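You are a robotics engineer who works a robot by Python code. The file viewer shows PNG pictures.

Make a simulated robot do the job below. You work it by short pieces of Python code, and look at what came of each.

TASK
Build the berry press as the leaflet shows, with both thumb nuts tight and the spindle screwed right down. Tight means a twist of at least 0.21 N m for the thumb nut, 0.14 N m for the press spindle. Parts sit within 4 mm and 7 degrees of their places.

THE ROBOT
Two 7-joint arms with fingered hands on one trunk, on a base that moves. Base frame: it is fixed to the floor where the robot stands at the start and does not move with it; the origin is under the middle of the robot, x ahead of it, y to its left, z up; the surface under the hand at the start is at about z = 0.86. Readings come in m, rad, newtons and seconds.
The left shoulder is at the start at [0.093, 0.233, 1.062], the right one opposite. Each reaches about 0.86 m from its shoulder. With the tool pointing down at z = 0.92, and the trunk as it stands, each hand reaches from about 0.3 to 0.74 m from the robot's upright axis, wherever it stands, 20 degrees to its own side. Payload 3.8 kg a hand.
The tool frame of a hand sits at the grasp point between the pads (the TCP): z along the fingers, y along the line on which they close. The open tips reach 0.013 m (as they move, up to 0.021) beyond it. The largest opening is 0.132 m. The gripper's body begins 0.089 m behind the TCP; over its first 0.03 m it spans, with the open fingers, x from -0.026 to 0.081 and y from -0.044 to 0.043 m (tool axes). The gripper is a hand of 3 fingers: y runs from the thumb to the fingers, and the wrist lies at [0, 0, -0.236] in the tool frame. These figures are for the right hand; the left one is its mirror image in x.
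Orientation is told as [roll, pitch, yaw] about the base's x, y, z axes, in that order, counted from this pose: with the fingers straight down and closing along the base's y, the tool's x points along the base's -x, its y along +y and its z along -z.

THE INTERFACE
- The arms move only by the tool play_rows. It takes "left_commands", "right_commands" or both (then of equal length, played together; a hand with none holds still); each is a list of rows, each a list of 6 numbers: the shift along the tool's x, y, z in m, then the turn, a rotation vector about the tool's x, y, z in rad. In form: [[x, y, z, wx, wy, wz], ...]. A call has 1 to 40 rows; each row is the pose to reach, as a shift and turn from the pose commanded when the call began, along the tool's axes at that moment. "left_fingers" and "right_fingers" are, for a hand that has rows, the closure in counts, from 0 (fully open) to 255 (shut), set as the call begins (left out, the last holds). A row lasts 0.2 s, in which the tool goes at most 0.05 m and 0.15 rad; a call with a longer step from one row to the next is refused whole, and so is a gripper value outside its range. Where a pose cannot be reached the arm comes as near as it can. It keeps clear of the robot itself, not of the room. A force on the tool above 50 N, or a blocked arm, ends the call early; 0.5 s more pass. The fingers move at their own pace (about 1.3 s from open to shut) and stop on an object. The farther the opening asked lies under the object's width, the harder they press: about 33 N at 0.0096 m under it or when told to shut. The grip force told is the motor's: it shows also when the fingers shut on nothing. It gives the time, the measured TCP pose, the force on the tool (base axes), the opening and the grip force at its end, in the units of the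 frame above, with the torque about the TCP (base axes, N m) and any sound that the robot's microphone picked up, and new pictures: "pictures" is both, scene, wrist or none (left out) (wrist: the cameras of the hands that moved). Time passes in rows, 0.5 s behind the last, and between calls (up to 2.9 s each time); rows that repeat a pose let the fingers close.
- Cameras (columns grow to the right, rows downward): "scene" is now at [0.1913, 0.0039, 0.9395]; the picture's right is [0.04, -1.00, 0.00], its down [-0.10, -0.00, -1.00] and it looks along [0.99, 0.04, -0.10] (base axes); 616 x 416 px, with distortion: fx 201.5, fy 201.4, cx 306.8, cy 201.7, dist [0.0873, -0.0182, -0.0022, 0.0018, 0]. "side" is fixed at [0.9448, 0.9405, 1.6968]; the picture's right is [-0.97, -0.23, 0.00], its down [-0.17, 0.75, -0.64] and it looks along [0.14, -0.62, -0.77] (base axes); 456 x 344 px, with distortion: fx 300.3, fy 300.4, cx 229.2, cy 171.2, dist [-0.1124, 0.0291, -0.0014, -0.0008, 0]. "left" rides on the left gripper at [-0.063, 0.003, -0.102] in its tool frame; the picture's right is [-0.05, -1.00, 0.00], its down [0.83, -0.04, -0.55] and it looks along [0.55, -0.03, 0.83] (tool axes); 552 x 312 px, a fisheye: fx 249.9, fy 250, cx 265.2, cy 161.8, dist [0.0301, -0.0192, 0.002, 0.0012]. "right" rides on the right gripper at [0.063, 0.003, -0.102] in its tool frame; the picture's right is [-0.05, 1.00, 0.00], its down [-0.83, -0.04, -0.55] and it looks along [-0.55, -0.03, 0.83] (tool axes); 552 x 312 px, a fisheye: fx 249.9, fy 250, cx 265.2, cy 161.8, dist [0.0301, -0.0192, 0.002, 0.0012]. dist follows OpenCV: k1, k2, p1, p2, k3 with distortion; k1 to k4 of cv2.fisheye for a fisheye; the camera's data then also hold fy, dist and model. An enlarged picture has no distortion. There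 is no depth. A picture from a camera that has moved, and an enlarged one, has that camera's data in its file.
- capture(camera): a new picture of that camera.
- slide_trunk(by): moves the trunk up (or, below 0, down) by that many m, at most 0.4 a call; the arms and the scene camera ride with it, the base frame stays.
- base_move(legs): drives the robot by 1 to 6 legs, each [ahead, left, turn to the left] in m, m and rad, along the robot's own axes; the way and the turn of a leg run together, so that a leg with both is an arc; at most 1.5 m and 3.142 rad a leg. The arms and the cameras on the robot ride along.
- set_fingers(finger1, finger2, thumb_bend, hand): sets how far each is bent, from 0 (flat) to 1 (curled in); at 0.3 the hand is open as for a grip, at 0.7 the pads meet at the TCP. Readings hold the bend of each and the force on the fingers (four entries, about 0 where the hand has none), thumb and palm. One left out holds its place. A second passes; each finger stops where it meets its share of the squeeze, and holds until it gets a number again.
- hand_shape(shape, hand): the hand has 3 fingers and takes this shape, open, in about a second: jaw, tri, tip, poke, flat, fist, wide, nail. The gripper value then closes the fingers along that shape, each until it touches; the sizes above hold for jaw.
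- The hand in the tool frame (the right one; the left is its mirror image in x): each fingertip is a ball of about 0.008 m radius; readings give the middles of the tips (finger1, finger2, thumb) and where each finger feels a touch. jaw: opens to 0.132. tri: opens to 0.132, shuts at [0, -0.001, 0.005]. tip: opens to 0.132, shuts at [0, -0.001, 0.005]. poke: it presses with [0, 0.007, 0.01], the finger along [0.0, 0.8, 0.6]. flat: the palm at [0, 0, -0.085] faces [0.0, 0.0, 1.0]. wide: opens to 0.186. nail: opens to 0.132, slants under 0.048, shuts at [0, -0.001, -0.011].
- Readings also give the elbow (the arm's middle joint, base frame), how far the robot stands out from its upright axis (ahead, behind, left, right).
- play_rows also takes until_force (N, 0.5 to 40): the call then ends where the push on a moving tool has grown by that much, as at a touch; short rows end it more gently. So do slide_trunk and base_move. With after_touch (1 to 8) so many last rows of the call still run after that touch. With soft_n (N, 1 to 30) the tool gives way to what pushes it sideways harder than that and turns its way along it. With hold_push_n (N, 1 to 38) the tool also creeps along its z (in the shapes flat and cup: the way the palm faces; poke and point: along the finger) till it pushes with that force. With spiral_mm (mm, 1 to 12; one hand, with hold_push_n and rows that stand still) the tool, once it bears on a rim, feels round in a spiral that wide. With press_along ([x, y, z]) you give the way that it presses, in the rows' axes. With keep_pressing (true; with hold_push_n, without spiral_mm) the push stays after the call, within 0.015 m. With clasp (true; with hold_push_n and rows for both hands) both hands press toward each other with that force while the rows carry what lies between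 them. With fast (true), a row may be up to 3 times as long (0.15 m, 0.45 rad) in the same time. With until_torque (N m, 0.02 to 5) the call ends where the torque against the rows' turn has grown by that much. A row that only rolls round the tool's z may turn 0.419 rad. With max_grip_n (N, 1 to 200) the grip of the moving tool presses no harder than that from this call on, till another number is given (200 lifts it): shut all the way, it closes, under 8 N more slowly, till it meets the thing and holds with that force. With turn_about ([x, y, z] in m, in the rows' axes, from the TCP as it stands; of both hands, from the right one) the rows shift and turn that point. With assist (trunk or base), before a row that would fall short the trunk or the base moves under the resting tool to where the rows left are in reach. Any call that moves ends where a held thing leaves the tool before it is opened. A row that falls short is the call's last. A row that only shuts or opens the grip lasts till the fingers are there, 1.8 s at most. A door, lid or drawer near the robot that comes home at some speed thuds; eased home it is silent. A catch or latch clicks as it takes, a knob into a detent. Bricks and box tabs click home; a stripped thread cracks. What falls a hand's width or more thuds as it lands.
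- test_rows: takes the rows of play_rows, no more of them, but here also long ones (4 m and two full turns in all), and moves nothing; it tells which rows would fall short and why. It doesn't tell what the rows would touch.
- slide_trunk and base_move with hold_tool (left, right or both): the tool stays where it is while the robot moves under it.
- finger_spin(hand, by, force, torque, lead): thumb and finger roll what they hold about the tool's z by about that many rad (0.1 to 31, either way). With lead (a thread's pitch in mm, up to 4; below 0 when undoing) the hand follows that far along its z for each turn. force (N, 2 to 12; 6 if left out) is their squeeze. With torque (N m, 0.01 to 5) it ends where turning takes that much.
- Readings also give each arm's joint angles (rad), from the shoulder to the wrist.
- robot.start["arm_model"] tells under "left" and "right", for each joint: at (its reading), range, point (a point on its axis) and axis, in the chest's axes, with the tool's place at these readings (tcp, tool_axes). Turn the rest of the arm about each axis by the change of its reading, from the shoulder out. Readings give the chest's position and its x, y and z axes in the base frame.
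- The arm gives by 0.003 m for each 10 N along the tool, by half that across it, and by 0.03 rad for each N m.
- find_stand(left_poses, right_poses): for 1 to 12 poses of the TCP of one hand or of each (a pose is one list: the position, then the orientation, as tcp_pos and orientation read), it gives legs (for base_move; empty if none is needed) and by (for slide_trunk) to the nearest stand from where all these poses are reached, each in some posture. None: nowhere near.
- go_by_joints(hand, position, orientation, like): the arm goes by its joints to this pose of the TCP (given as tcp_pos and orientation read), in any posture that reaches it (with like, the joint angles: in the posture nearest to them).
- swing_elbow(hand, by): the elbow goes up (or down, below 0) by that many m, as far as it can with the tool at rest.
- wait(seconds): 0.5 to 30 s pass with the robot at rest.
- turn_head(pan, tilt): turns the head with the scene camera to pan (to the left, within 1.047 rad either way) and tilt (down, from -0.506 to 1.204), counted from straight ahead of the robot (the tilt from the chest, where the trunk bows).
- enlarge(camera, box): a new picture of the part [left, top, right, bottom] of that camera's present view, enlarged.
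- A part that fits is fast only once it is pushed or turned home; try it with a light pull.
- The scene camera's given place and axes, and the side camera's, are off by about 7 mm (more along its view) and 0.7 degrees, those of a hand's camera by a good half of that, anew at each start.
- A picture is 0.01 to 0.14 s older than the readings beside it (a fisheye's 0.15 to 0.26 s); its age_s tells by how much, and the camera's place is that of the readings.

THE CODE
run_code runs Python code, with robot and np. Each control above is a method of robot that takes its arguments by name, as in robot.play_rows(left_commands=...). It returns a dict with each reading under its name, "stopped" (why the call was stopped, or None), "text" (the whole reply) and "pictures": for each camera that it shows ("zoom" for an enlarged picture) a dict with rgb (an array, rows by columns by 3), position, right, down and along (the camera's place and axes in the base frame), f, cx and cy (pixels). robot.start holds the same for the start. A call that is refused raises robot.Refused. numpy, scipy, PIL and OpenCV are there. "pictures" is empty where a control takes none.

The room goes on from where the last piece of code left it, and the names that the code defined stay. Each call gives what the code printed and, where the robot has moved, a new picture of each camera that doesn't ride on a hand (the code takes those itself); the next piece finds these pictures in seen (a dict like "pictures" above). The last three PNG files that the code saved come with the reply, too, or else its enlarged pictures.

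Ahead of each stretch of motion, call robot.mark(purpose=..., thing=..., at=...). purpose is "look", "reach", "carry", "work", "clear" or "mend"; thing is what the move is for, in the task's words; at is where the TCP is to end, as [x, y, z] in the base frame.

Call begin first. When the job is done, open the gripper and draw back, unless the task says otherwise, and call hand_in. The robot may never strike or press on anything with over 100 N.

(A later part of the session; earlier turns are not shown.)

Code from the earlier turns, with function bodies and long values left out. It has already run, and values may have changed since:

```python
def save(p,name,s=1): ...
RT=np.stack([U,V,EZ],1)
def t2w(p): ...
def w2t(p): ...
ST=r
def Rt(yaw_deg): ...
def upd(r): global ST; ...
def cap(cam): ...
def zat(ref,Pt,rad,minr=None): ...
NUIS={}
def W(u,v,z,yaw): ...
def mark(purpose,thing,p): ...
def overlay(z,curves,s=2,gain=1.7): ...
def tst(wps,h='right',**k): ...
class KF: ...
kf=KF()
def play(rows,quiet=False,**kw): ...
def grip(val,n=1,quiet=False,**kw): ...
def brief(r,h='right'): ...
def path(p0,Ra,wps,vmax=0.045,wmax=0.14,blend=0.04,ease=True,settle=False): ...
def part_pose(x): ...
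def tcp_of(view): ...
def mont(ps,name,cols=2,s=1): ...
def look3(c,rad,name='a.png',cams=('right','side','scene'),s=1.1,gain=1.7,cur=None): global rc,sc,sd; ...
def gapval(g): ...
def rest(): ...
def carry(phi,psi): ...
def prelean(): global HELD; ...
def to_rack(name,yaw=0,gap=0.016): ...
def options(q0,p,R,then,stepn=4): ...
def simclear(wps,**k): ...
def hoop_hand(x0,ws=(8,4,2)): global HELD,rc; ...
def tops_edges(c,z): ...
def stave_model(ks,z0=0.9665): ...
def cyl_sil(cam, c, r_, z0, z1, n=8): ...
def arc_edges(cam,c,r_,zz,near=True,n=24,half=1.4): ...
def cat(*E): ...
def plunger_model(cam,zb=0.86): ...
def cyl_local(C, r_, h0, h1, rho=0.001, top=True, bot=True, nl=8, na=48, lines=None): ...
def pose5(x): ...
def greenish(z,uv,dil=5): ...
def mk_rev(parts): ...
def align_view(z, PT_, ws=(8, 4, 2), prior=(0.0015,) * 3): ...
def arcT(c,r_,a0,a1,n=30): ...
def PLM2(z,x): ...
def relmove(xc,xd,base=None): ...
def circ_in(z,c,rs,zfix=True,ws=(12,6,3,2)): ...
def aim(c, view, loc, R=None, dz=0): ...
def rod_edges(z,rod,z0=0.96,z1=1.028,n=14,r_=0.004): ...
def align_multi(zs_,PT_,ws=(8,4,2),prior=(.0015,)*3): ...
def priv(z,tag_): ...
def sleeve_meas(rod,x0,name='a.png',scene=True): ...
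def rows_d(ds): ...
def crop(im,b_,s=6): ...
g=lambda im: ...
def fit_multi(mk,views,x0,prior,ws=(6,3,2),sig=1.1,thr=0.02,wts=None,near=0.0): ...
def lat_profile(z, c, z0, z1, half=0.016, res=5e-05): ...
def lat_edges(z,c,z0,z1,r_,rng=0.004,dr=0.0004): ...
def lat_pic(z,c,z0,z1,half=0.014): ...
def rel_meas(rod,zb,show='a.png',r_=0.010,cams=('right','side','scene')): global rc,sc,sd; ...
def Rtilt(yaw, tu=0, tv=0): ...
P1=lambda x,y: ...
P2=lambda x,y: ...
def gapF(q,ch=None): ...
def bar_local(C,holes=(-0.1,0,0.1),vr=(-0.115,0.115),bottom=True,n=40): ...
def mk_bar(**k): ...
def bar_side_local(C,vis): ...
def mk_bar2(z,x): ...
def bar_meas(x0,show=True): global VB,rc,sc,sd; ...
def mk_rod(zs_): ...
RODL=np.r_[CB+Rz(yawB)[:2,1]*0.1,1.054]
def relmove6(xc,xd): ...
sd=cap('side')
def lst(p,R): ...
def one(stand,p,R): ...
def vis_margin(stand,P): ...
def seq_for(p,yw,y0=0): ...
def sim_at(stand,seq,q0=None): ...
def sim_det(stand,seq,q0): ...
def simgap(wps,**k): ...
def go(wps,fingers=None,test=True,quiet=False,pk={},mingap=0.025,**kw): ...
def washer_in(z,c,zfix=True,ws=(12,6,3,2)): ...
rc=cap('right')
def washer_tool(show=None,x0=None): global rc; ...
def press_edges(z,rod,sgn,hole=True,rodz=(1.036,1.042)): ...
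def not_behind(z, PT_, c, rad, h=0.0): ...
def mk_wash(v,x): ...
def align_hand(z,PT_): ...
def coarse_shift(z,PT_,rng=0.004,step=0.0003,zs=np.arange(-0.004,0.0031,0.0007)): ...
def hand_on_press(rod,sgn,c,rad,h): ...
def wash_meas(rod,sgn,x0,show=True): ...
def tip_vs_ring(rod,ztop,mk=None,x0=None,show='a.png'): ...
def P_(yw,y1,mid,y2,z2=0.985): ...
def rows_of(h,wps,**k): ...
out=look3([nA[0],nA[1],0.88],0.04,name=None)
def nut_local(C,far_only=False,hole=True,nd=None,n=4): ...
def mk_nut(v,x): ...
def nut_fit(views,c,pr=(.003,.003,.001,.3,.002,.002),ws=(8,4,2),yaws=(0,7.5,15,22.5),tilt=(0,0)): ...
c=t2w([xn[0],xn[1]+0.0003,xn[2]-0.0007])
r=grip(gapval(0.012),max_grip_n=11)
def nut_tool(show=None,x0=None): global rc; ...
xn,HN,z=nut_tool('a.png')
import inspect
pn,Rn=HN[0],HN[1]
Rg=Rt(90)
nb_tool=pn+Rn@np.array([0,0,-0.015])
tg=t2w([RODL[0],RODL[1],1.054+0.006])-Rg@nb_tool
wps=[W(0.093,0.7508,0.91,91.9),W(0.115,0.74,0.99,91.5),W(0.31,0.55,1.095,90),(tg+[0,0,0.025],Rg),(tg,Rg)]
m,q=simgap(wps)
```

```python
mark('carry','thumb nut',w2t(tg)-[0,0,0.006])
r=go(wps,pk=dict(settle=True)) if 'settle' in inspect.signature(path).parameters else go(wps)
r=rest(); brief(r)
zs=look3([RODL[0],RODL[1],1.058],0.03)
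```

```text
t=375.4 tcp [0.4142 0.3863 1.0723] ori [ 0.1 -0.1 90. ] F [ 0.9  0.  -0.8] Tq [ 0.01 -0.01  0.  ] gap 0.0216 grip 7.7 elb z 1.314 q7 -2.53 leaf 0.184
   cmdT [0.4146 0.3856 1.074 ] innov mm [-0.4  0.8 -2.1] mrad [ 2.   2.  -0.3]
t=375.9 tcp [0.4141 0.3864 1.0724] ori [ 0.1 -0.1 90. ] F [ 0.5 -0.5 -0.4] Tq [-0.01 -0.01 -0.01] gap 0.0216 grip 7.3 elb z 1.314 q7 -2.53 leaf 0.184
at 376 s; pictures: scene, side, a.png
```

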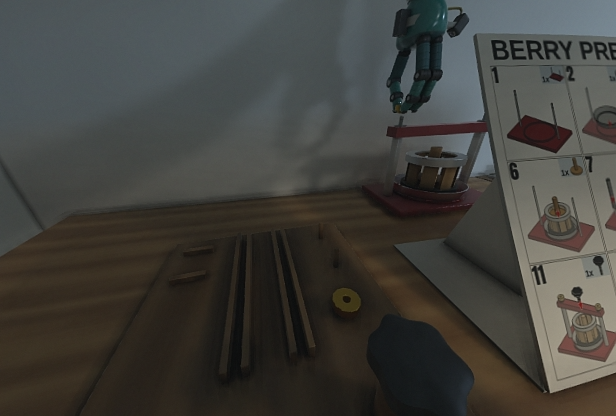

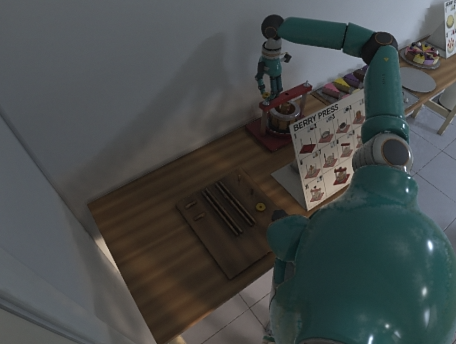

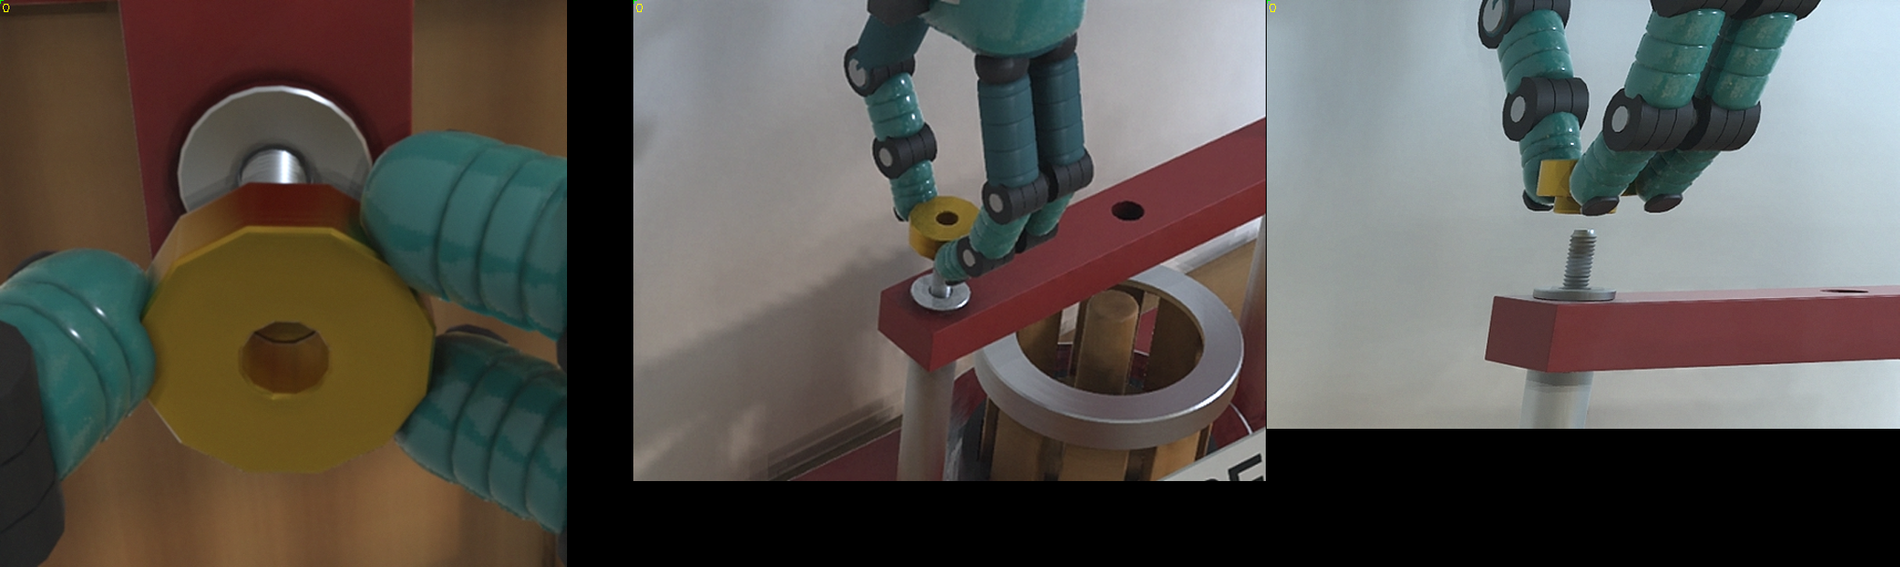

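```python
zh,zsd,zsc=zs
a=lat_pic(zsc,RODL,1.034,1.078,0.02)
b=lat_pic(zsd,RODL,1.030,1.085,0.02)
c=lat_pic(zh,RODL,1.030,1.085,0.02)
mont([overlay(x,[],1,1) if False else x['rgb'] for x in (a,b,c)],'a.png',3)
x,(pn,Rn),z=nut_tool()
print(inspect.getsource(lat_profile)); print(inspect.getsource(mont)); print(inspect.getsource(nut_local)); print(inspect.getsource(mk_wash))
```

```text
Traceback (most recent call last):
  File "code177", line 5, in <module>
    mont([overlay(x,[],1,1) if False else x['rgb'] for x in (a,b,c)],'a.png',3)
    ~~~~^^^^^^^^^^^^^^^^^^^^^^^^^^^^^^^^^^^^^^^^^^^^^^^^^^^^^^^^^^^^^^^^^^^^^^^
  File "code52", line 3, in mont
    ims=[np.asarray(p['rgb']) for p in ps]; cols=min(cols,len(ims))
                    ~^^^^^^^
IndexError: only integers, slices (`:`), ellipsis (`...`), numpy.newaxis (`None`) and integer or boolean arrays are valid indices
at 376 s; pictures: none, as the robot has not moved
```

```python
mont([a,b,c],'a.png',3)
x,(pn,Rn),z=nut_tool()
```

```text
nut [0.4156 0.3864 1.0713] [-184.    -0.2   -0.1] 0.04 [37] in tool [-0.0013 -0.0009  0.0004] axis [-0.004   0.0054 -1.    ]
at 376 s; pictures: a.png
```

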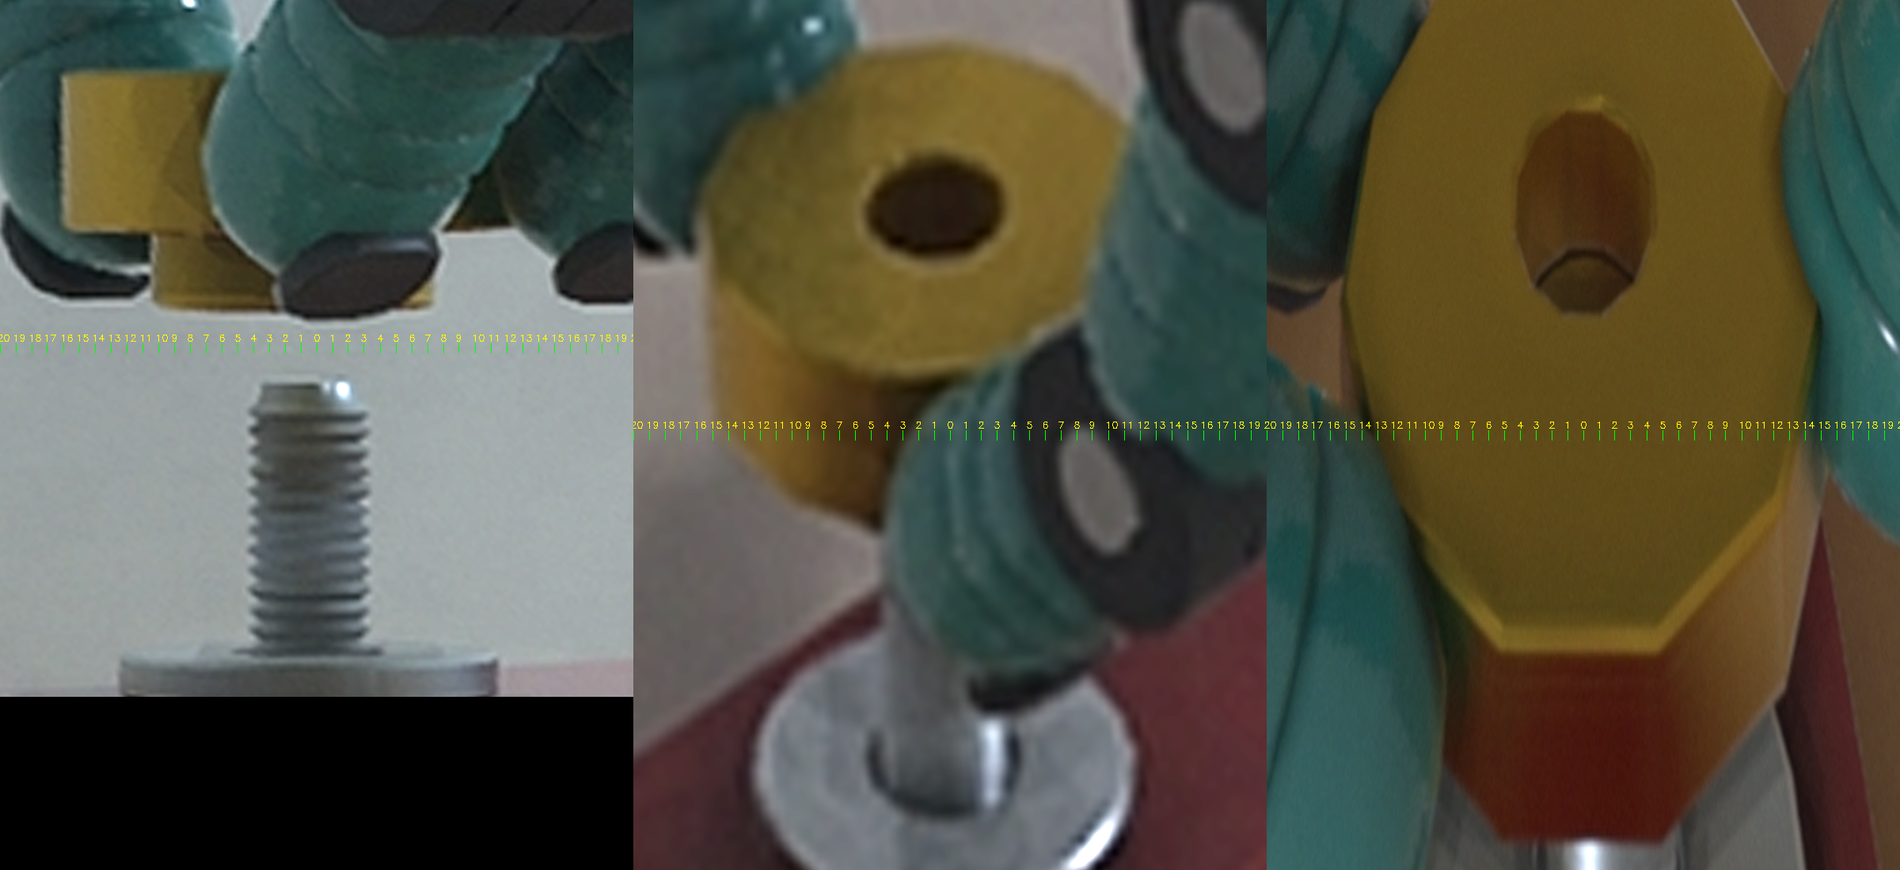

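```python
def nut_vs_rod(rod,show='a.png'):
    out=[]; ims=[]
    for ref,rad in ((rc,0.03),(sd,0.02)):
        z=priv(zat(ref,[rod[0],rod[1],1.056],rad),'nv'+ref.get('cam','x') if isinstance(ref.get('cam','x'),str) else 'nv'); NUIS.pop(z['key'],None)
        xw,res,n=fit_multi(mk_wash,[z],np.r_[rod[:2],1.037,0,0],[.003,.003,.0001,.002,.002],ws=(20,10,4,2))
        pv,Rv=tcp_of(rc); c=w2t(pv+Rv@[0,0,0]); c[2]=ZN
        yv=np.degrees(np.arctan2(*(Rv[:,1]@RT)[1::-1]))
        xn,res2,n2=nut_fit([z],c,pr=(.003,.003,.0001,.3,.01,.01),ws=(14,7,3,2),yaws=(yv,yv+15))
        print('washer',xw[:3],res,n,'nut',xn[:3],res2,n2,'off mm',((xn[:2]-xw[:2])*1000).round(2))
        ims.append(overlay(z,[mk_wash(z,xw)(xw)[0],mk_nut(z,xn)(xn)[0]],1.5,1.8))
    if show: mont(ims,show,2)
ZN=1.0735
nut_vs_rod(RODL)
```

```text
washer [0.4169 0.3837 1.037 ] 0.05 [57] nut [0.4155 0.3849 1.0735] 0.023 [17] off mm [-1.41  1.26]
washer [0.417  0.3848 1.037 ] 0.366 [62] nut [0.4145 0.3878 1.0735] 0.145 [24] off mm [-2.51  2.98]
at 376 s; pictures: a.png
```

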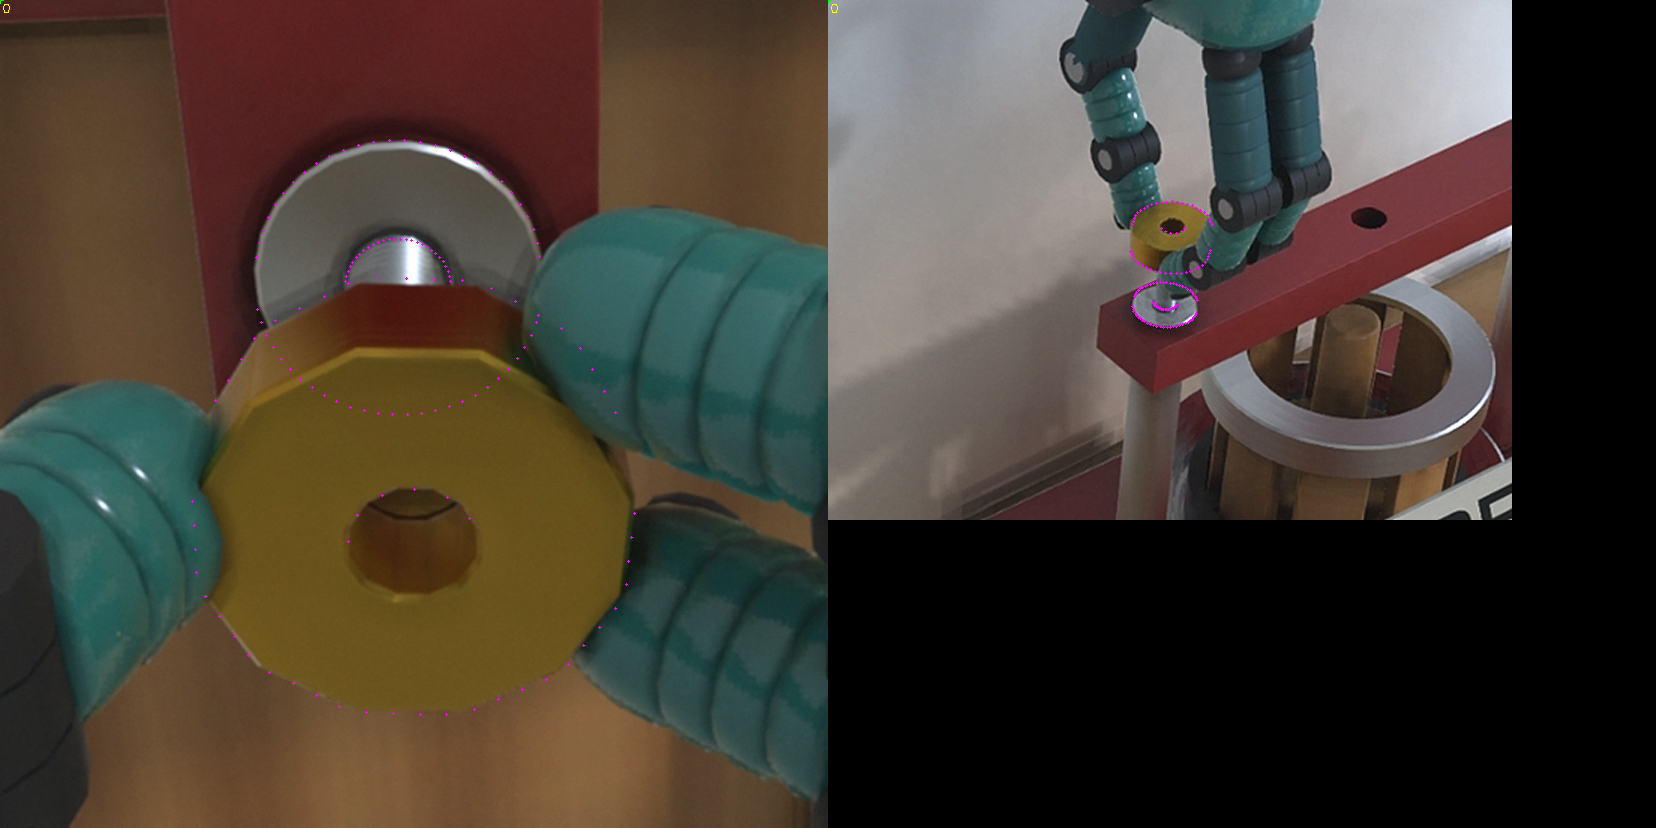

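```python
r=play(rows_d([(0.0008,-0.0014,-0.0012),(0.0013,-0.0021,-0.0025)])); r=rest(); brief(r)
zs=look3([RODL[0],RODL[1],1.058],0.03,None); zh,zsd,zsc=zs
mont([lat_pic(zsc,RODL,1.034,1.078,0.02),lat_pic(zsd,RODL,1.030,1.085,0.02)],'b.png',2)
ZN=1.0700
nut_vs_rod(RODL)
```

```text
t=376.7 tcp [0.4161 0.3848 1.0705] ori [ 0.1 -0.1 90. ] F [ 0.   0.3 -0.5] Tq [-0.02 -0.04  0.  ] gap 0.0216 grip 8.2 elb z 1.312 q7 -2.54 leaf 0.183
   cmdT [0.416  0.3836 1.0711] innov mm [ 0.2  1.3 -0.7] mrad [ 1.3  1.3 -0.3]
t=377.2 tcp [0.4163 0.385  1.0705] ori [ 0.1 -0.1 90. ] F [ 0.2 -0.6 -0.2] Tq [-0.06  0.01  0.01] gap 0.0216 grip 7.7 elb z 1.310 q7 -2.54 leaf 0.183
washer [0.417  0.3849 1.037 ] 0.069 [51] nut [0.4173 0.3853 1.07  ] 0.046 [33] off mm [0.24 0.35]
washer [0.417  0.3848 1.037 ] 0.344 [60] nut [0.4175 0.3846 1.07  ] 0.105 [24] off mm [ 0.53 -0.15]
at 377 s; pictures: scene, side, b.png, a.png
```

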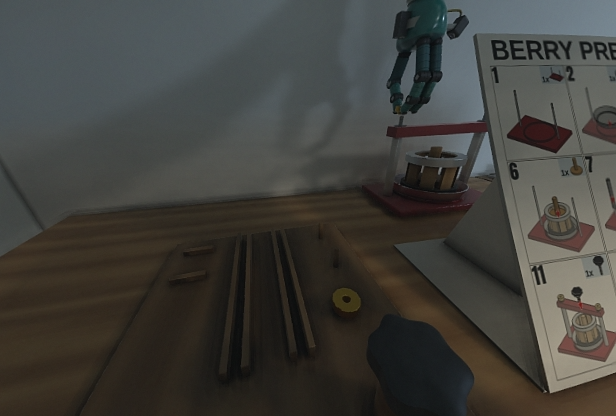

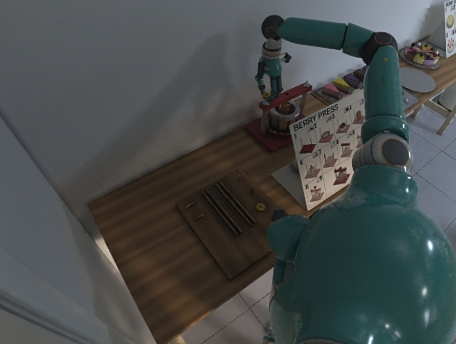

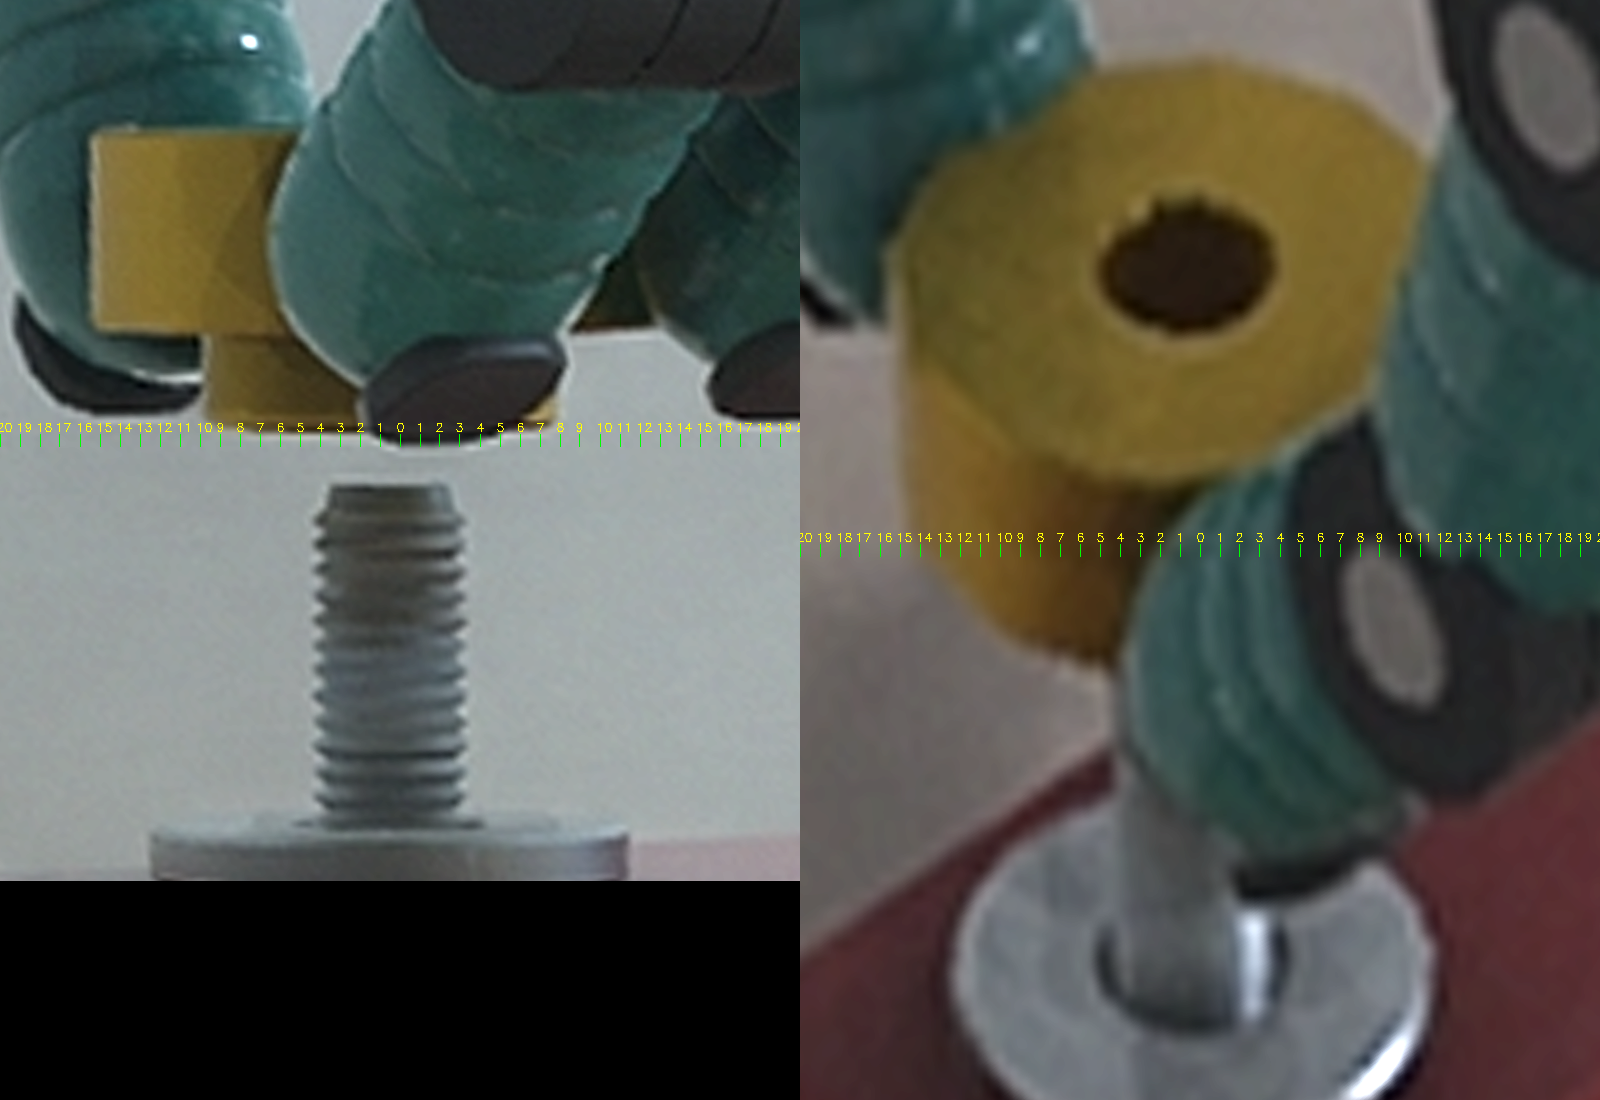

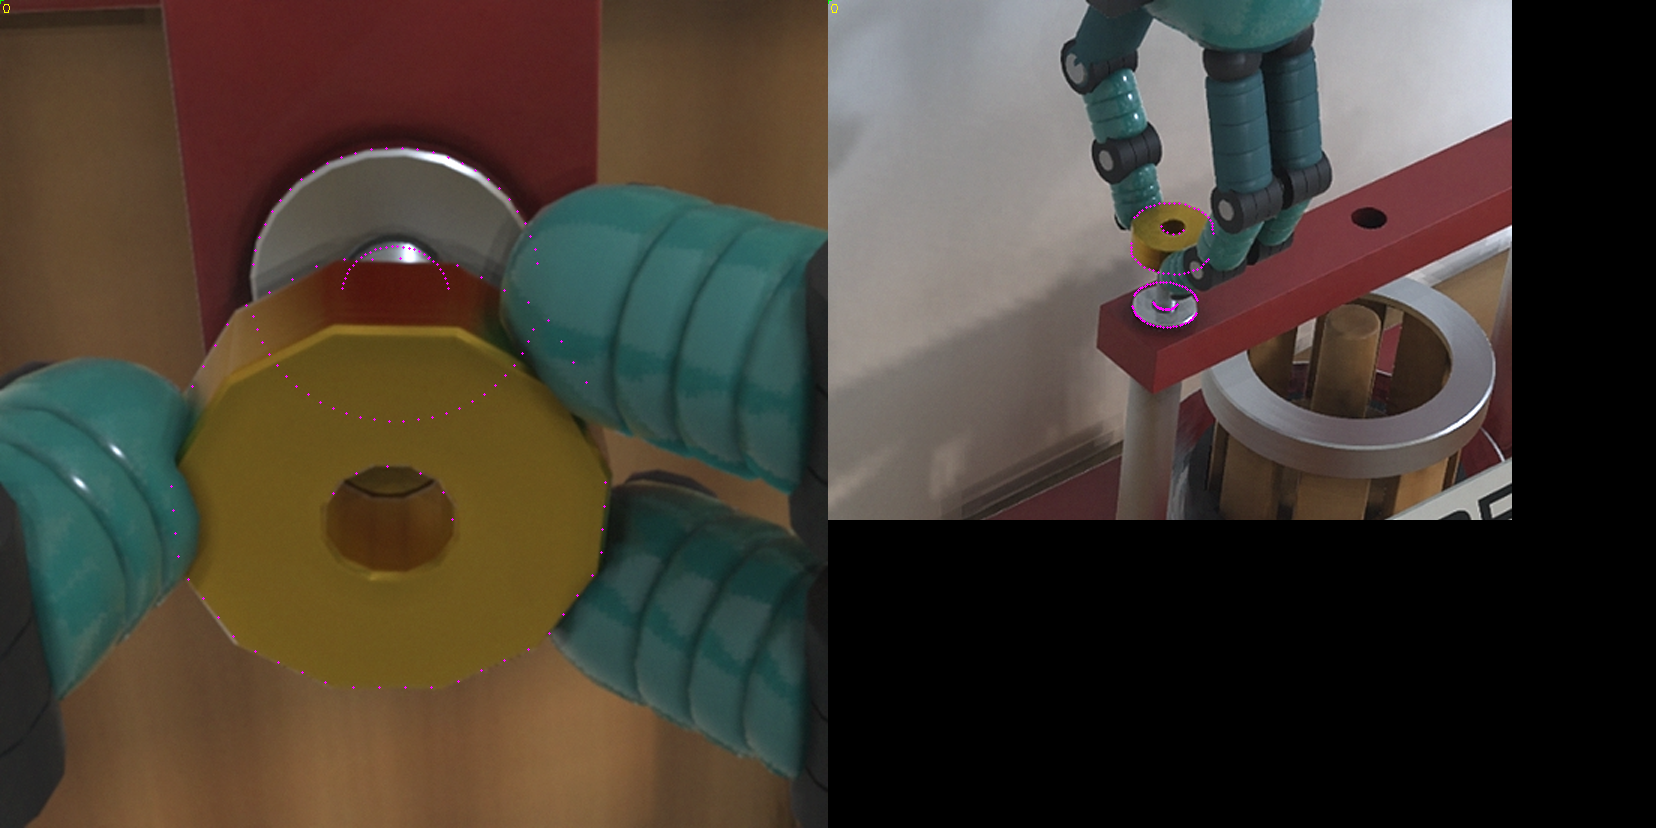

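```python
r=play(rows_d([(-0.0002,-0.0003,-0.001)]+[(-0.0002,-0.0003,-0.002)]*6),hold_push_n=2.5)
print(r['right_mean force'],r['right_fingertips'])
zs=look3([RODL[0],RODL[1],1.058],0.03,None); zh,zsd,zsc=zs
mont([lat_pic(zsc,RODL,1.034,1.078,0.02),lat_pic(zsd,RODL,1.030,1.085,0.02)],'b.png',2)
```

```text
KF reset [ 0.0023 -0.0004 -0.0069  0.0015  0.     -0.0004]
t=379.0 tcp [0.4178 0.3847 1.0621] ori [ 0.1 -0.1 90. ] F [-0.8 -0.3 -0.6] Tq [-0.03 -0.04  0.  ] gap 0.0207 grip 7.7 elb z 1.310 q7 -2.54 leaf 0.180
   cmdT [0.4178 0.3847 1.0621] innov mm [ 2.   1.3 -6.9] mrad [ 1.1  1.  -0.4]
[-0.15, -0.05, -0.88] [[0.0118, 0.0159, 0.0054], [-0.0124, 0.0175, 0.0044], [-0.0005, -0.0208, 0.0038]]
at 379 s; pictures: scene, side, b.png
```

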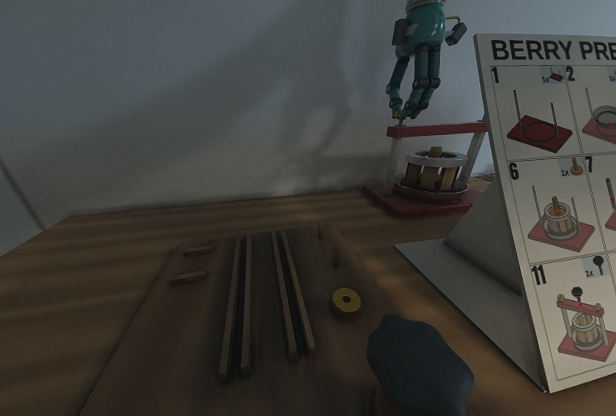

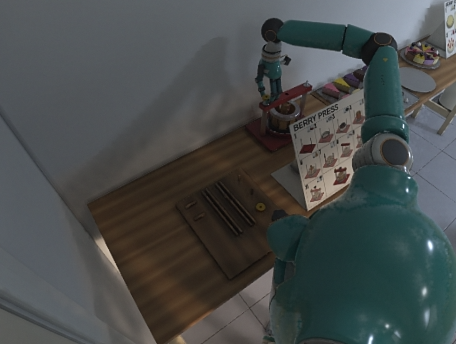

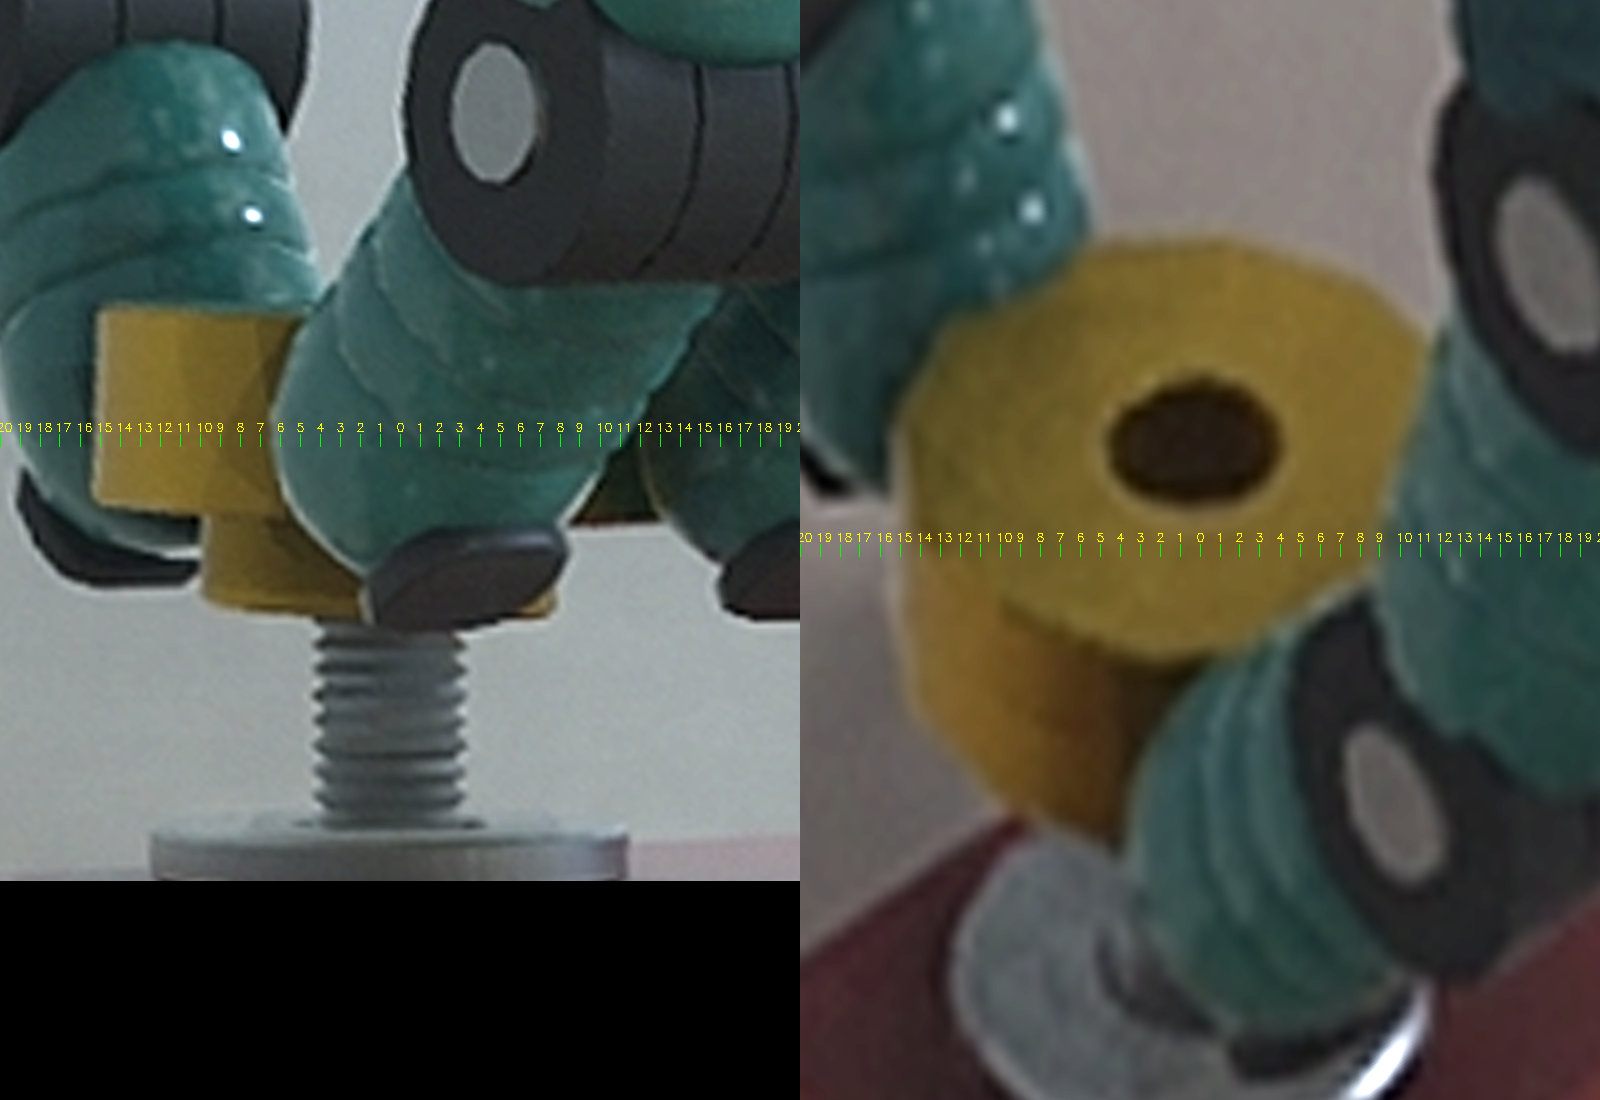

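```python
r=play(rows_d([(0,0,0)]*6),hold_push_n=2.5)
print(r['right_mean force'],r['right_fingertips'])
zs=look3([RODL[0],RODL[1],1.05],0.03,None); zh,zsd,zsc=zs
mont([lat_pic(zsc,RODL,1.030,1.074,0.02),overlay(zh,[],1.3,1.7)],'b.png',2)
```

```text
KF reset [-0.0012  0.001  -0.0073  0.0007  0.0007  0.    ]
t=380.5 tcp [0.4162 0.3847 1.0548] ori [ 0.2 -0.1 90. ] F [-0.2 -0.3 -0.6] Tq [-0.    0.05 -0.01] gap 0.0207 grip 7.8 elb z 1.309 q7 -2.54 leaf 0.178
   cmdT [0.4162 0.3847 1.0548] innov mm [-1.6 -0.1 -7.3] mrad [0. 1. 0.]
[0.03, 0.23, -0.83] [[0.0118, 0.0159, 0.0054], [-0.0124, 0.0175, 0.0044], [-0.0005, -0.0208, 0.0038]]
at 381 s; pictures: scene, side, b.png
```

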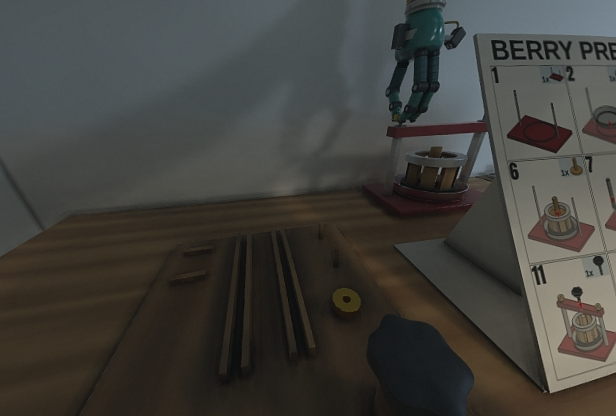

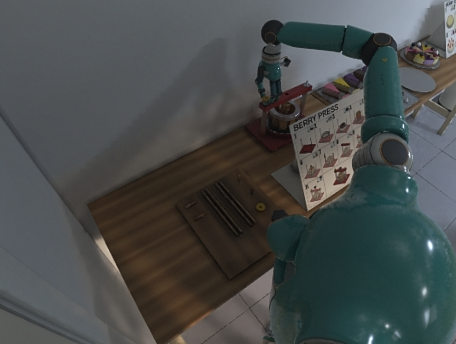

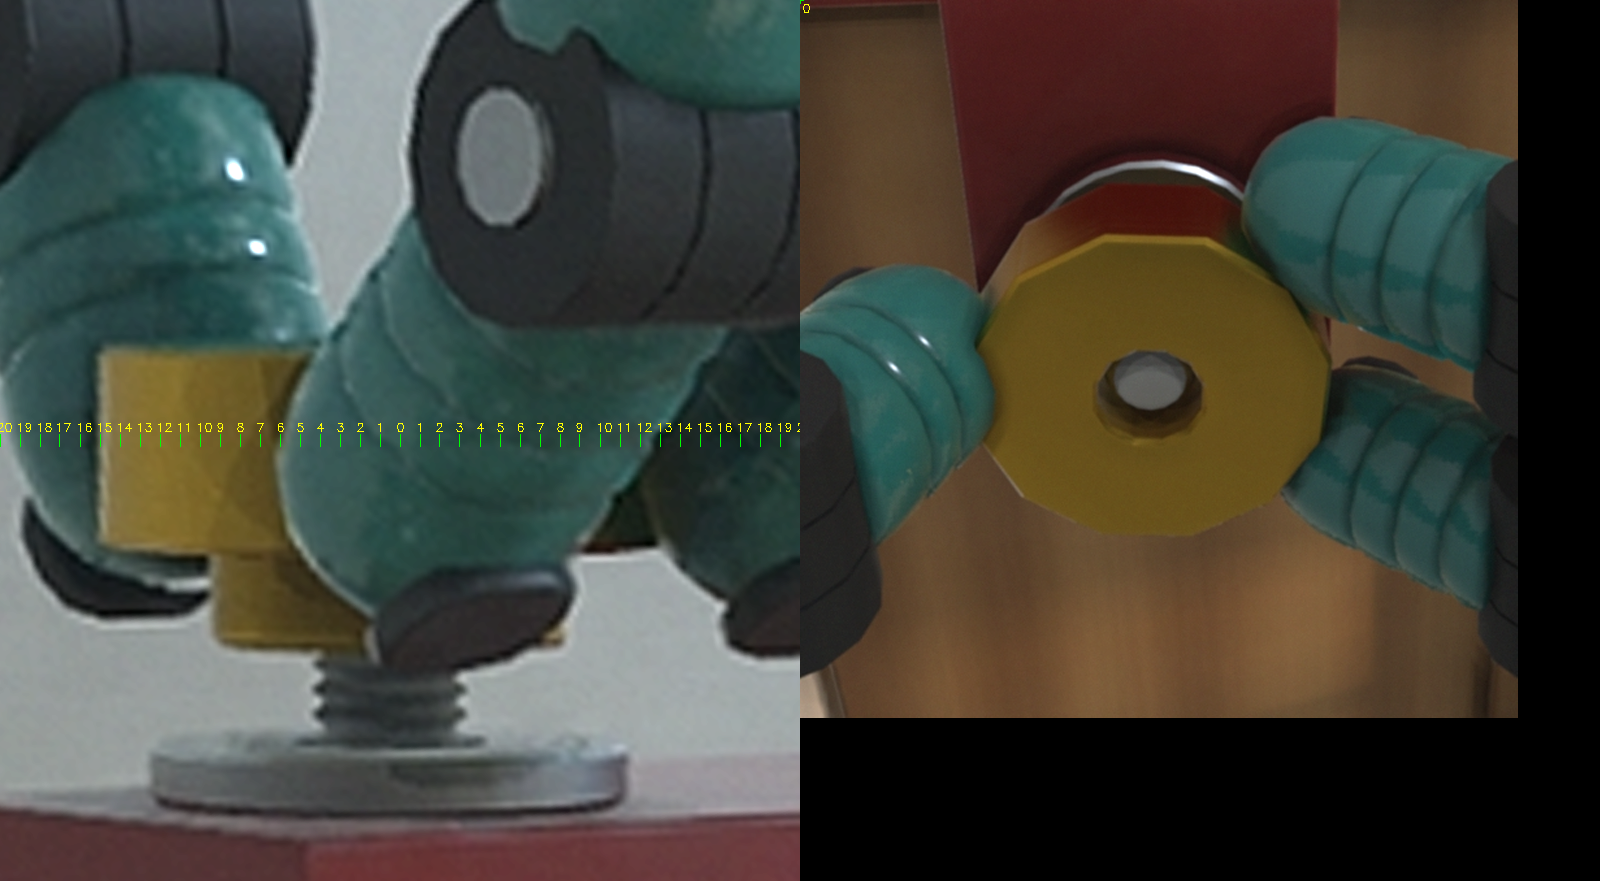

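```python
r=play(rows_d([(0,0,0)]*5),hold_push_n=2.5)
print(r['right_mean force'],r['right_fingertips'],r['right_touch'])
zs=look3([RODL[0],RODL[1],1.05],0.03,None); zh,zsd,zsc=zs
mont([lat_pic(zsc,RODL,1.030,1.074,0.02),overlay(zh,[],1.3,1.7)],'b.png',2)
```

```text
t=381.8 tcp [0.4164 0.3846 1.0553] ori [ 0.1 -0.1 90. ] F [0.8 0.3 2.5] Tq [0.02 0.01 0.  ] gap 0.0213 grip 10.8 elb z 1.309 q7 -2.54 leaf 0.177
   cmdT [0.4163 0.3846 1.0546] innov mm [ 0.1 -0.1 -0.3] mrad [-0. -1. -0.]
[-0.51, -0.1, 1.8] [[0.0127, 0.0153, 0.0054], [-0.0124, 0.0163, 0.0049], [-0.0005, -0.0208, 0.0038]] [[0.0074, 0.0102, 0.0046], [-0.0098, 0.0118, 0.0055], [-0.0009, -0.0145, 0.0042]]
at 382 s; pictures: scene, side, b.png
```

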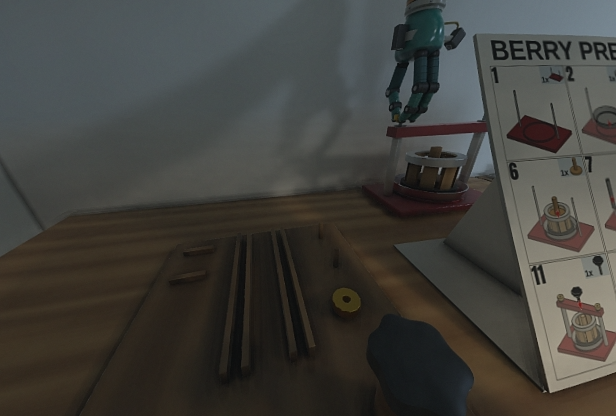

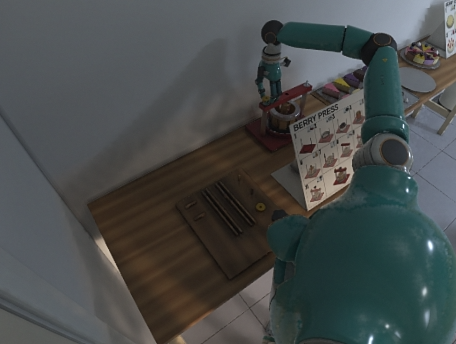

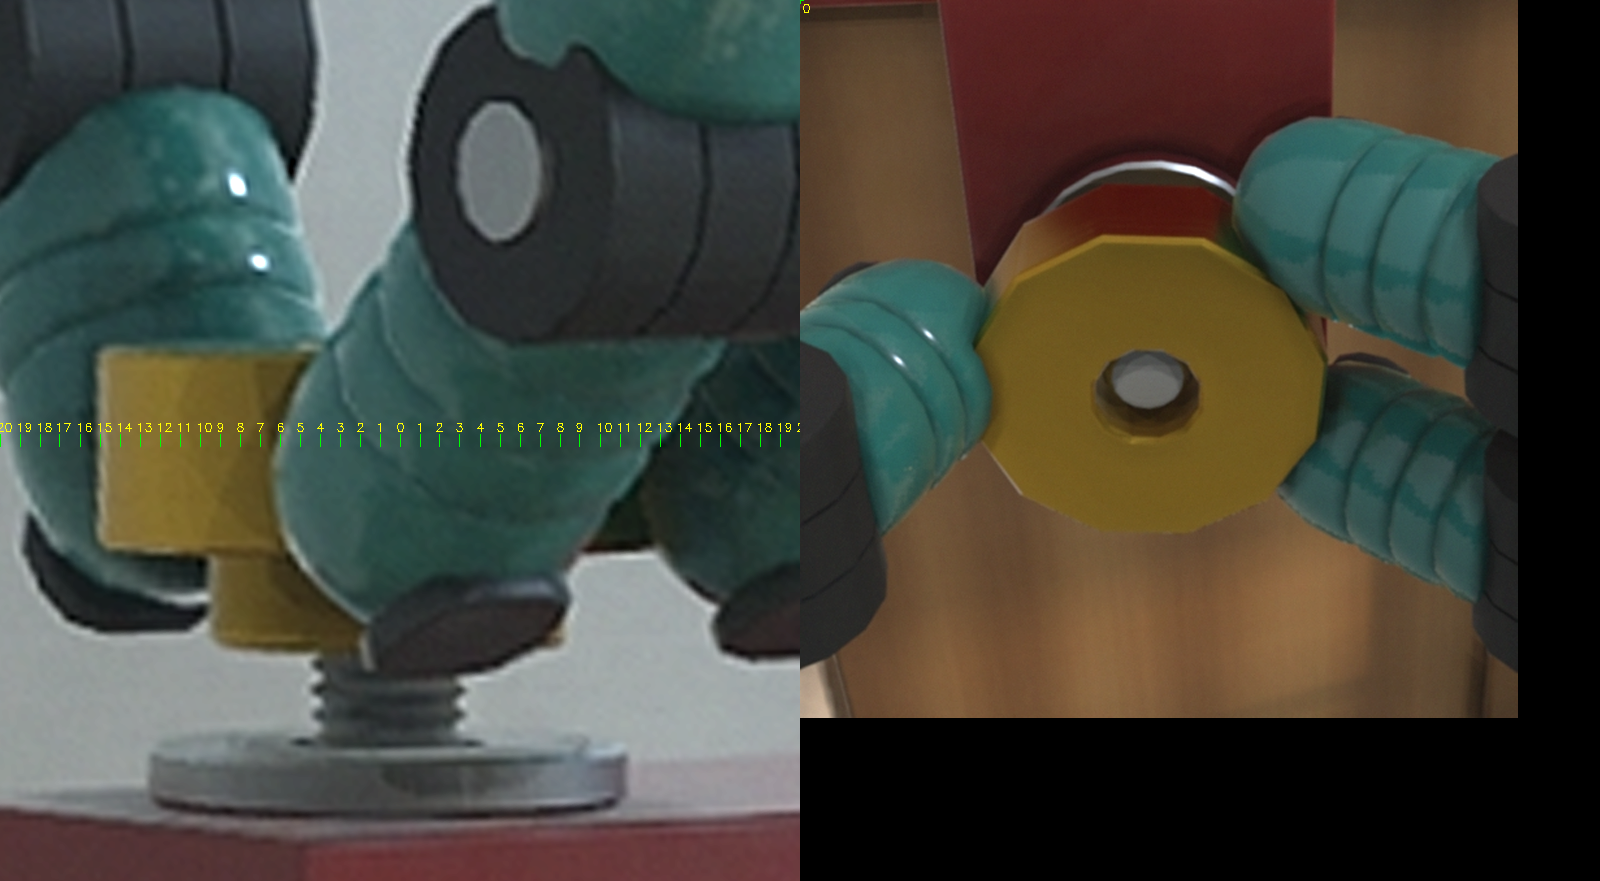

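```python
mark('work','thumb nut',[0.4164,0.3846,1.051])
r=upd(robot.finger_spin(hand='right',by=6.3,force=6,torque=0.3,lead=1.25)); kf.reset(r); brief(r)
print(r['right_fingertips'])
zs=look3([RODL[0],RODL[1],1.05],0.03,None); zh,zsd,zsc=zs
mont([lat_pic(zsc,RODL,1.030,1.074,0.02),overlay(zh,[],1.3,1.7)],'b.png',2)
```

```text
t=399.1 tcp [0.4179 0.3859 1.0694] ori [ -0.3   0.1 -30.3] F [-0.1  1.1  0.9] Tq [ 0.04 -0.04  0.02] gap 0.0061 grip 6.1 elb z 1.288 q7 -0.41 leaf 0.164
   > fingers rolled: 5.236
   > strokes: 2
   > stopped: the grip shut on nothing
[[0.0119, 0.014, 0.0058], [-0.0119, 0.0139, 0.0062], [0.0, -0.0128, 0.0051]]
at 399 s; pictures: scene, side, b.png
```

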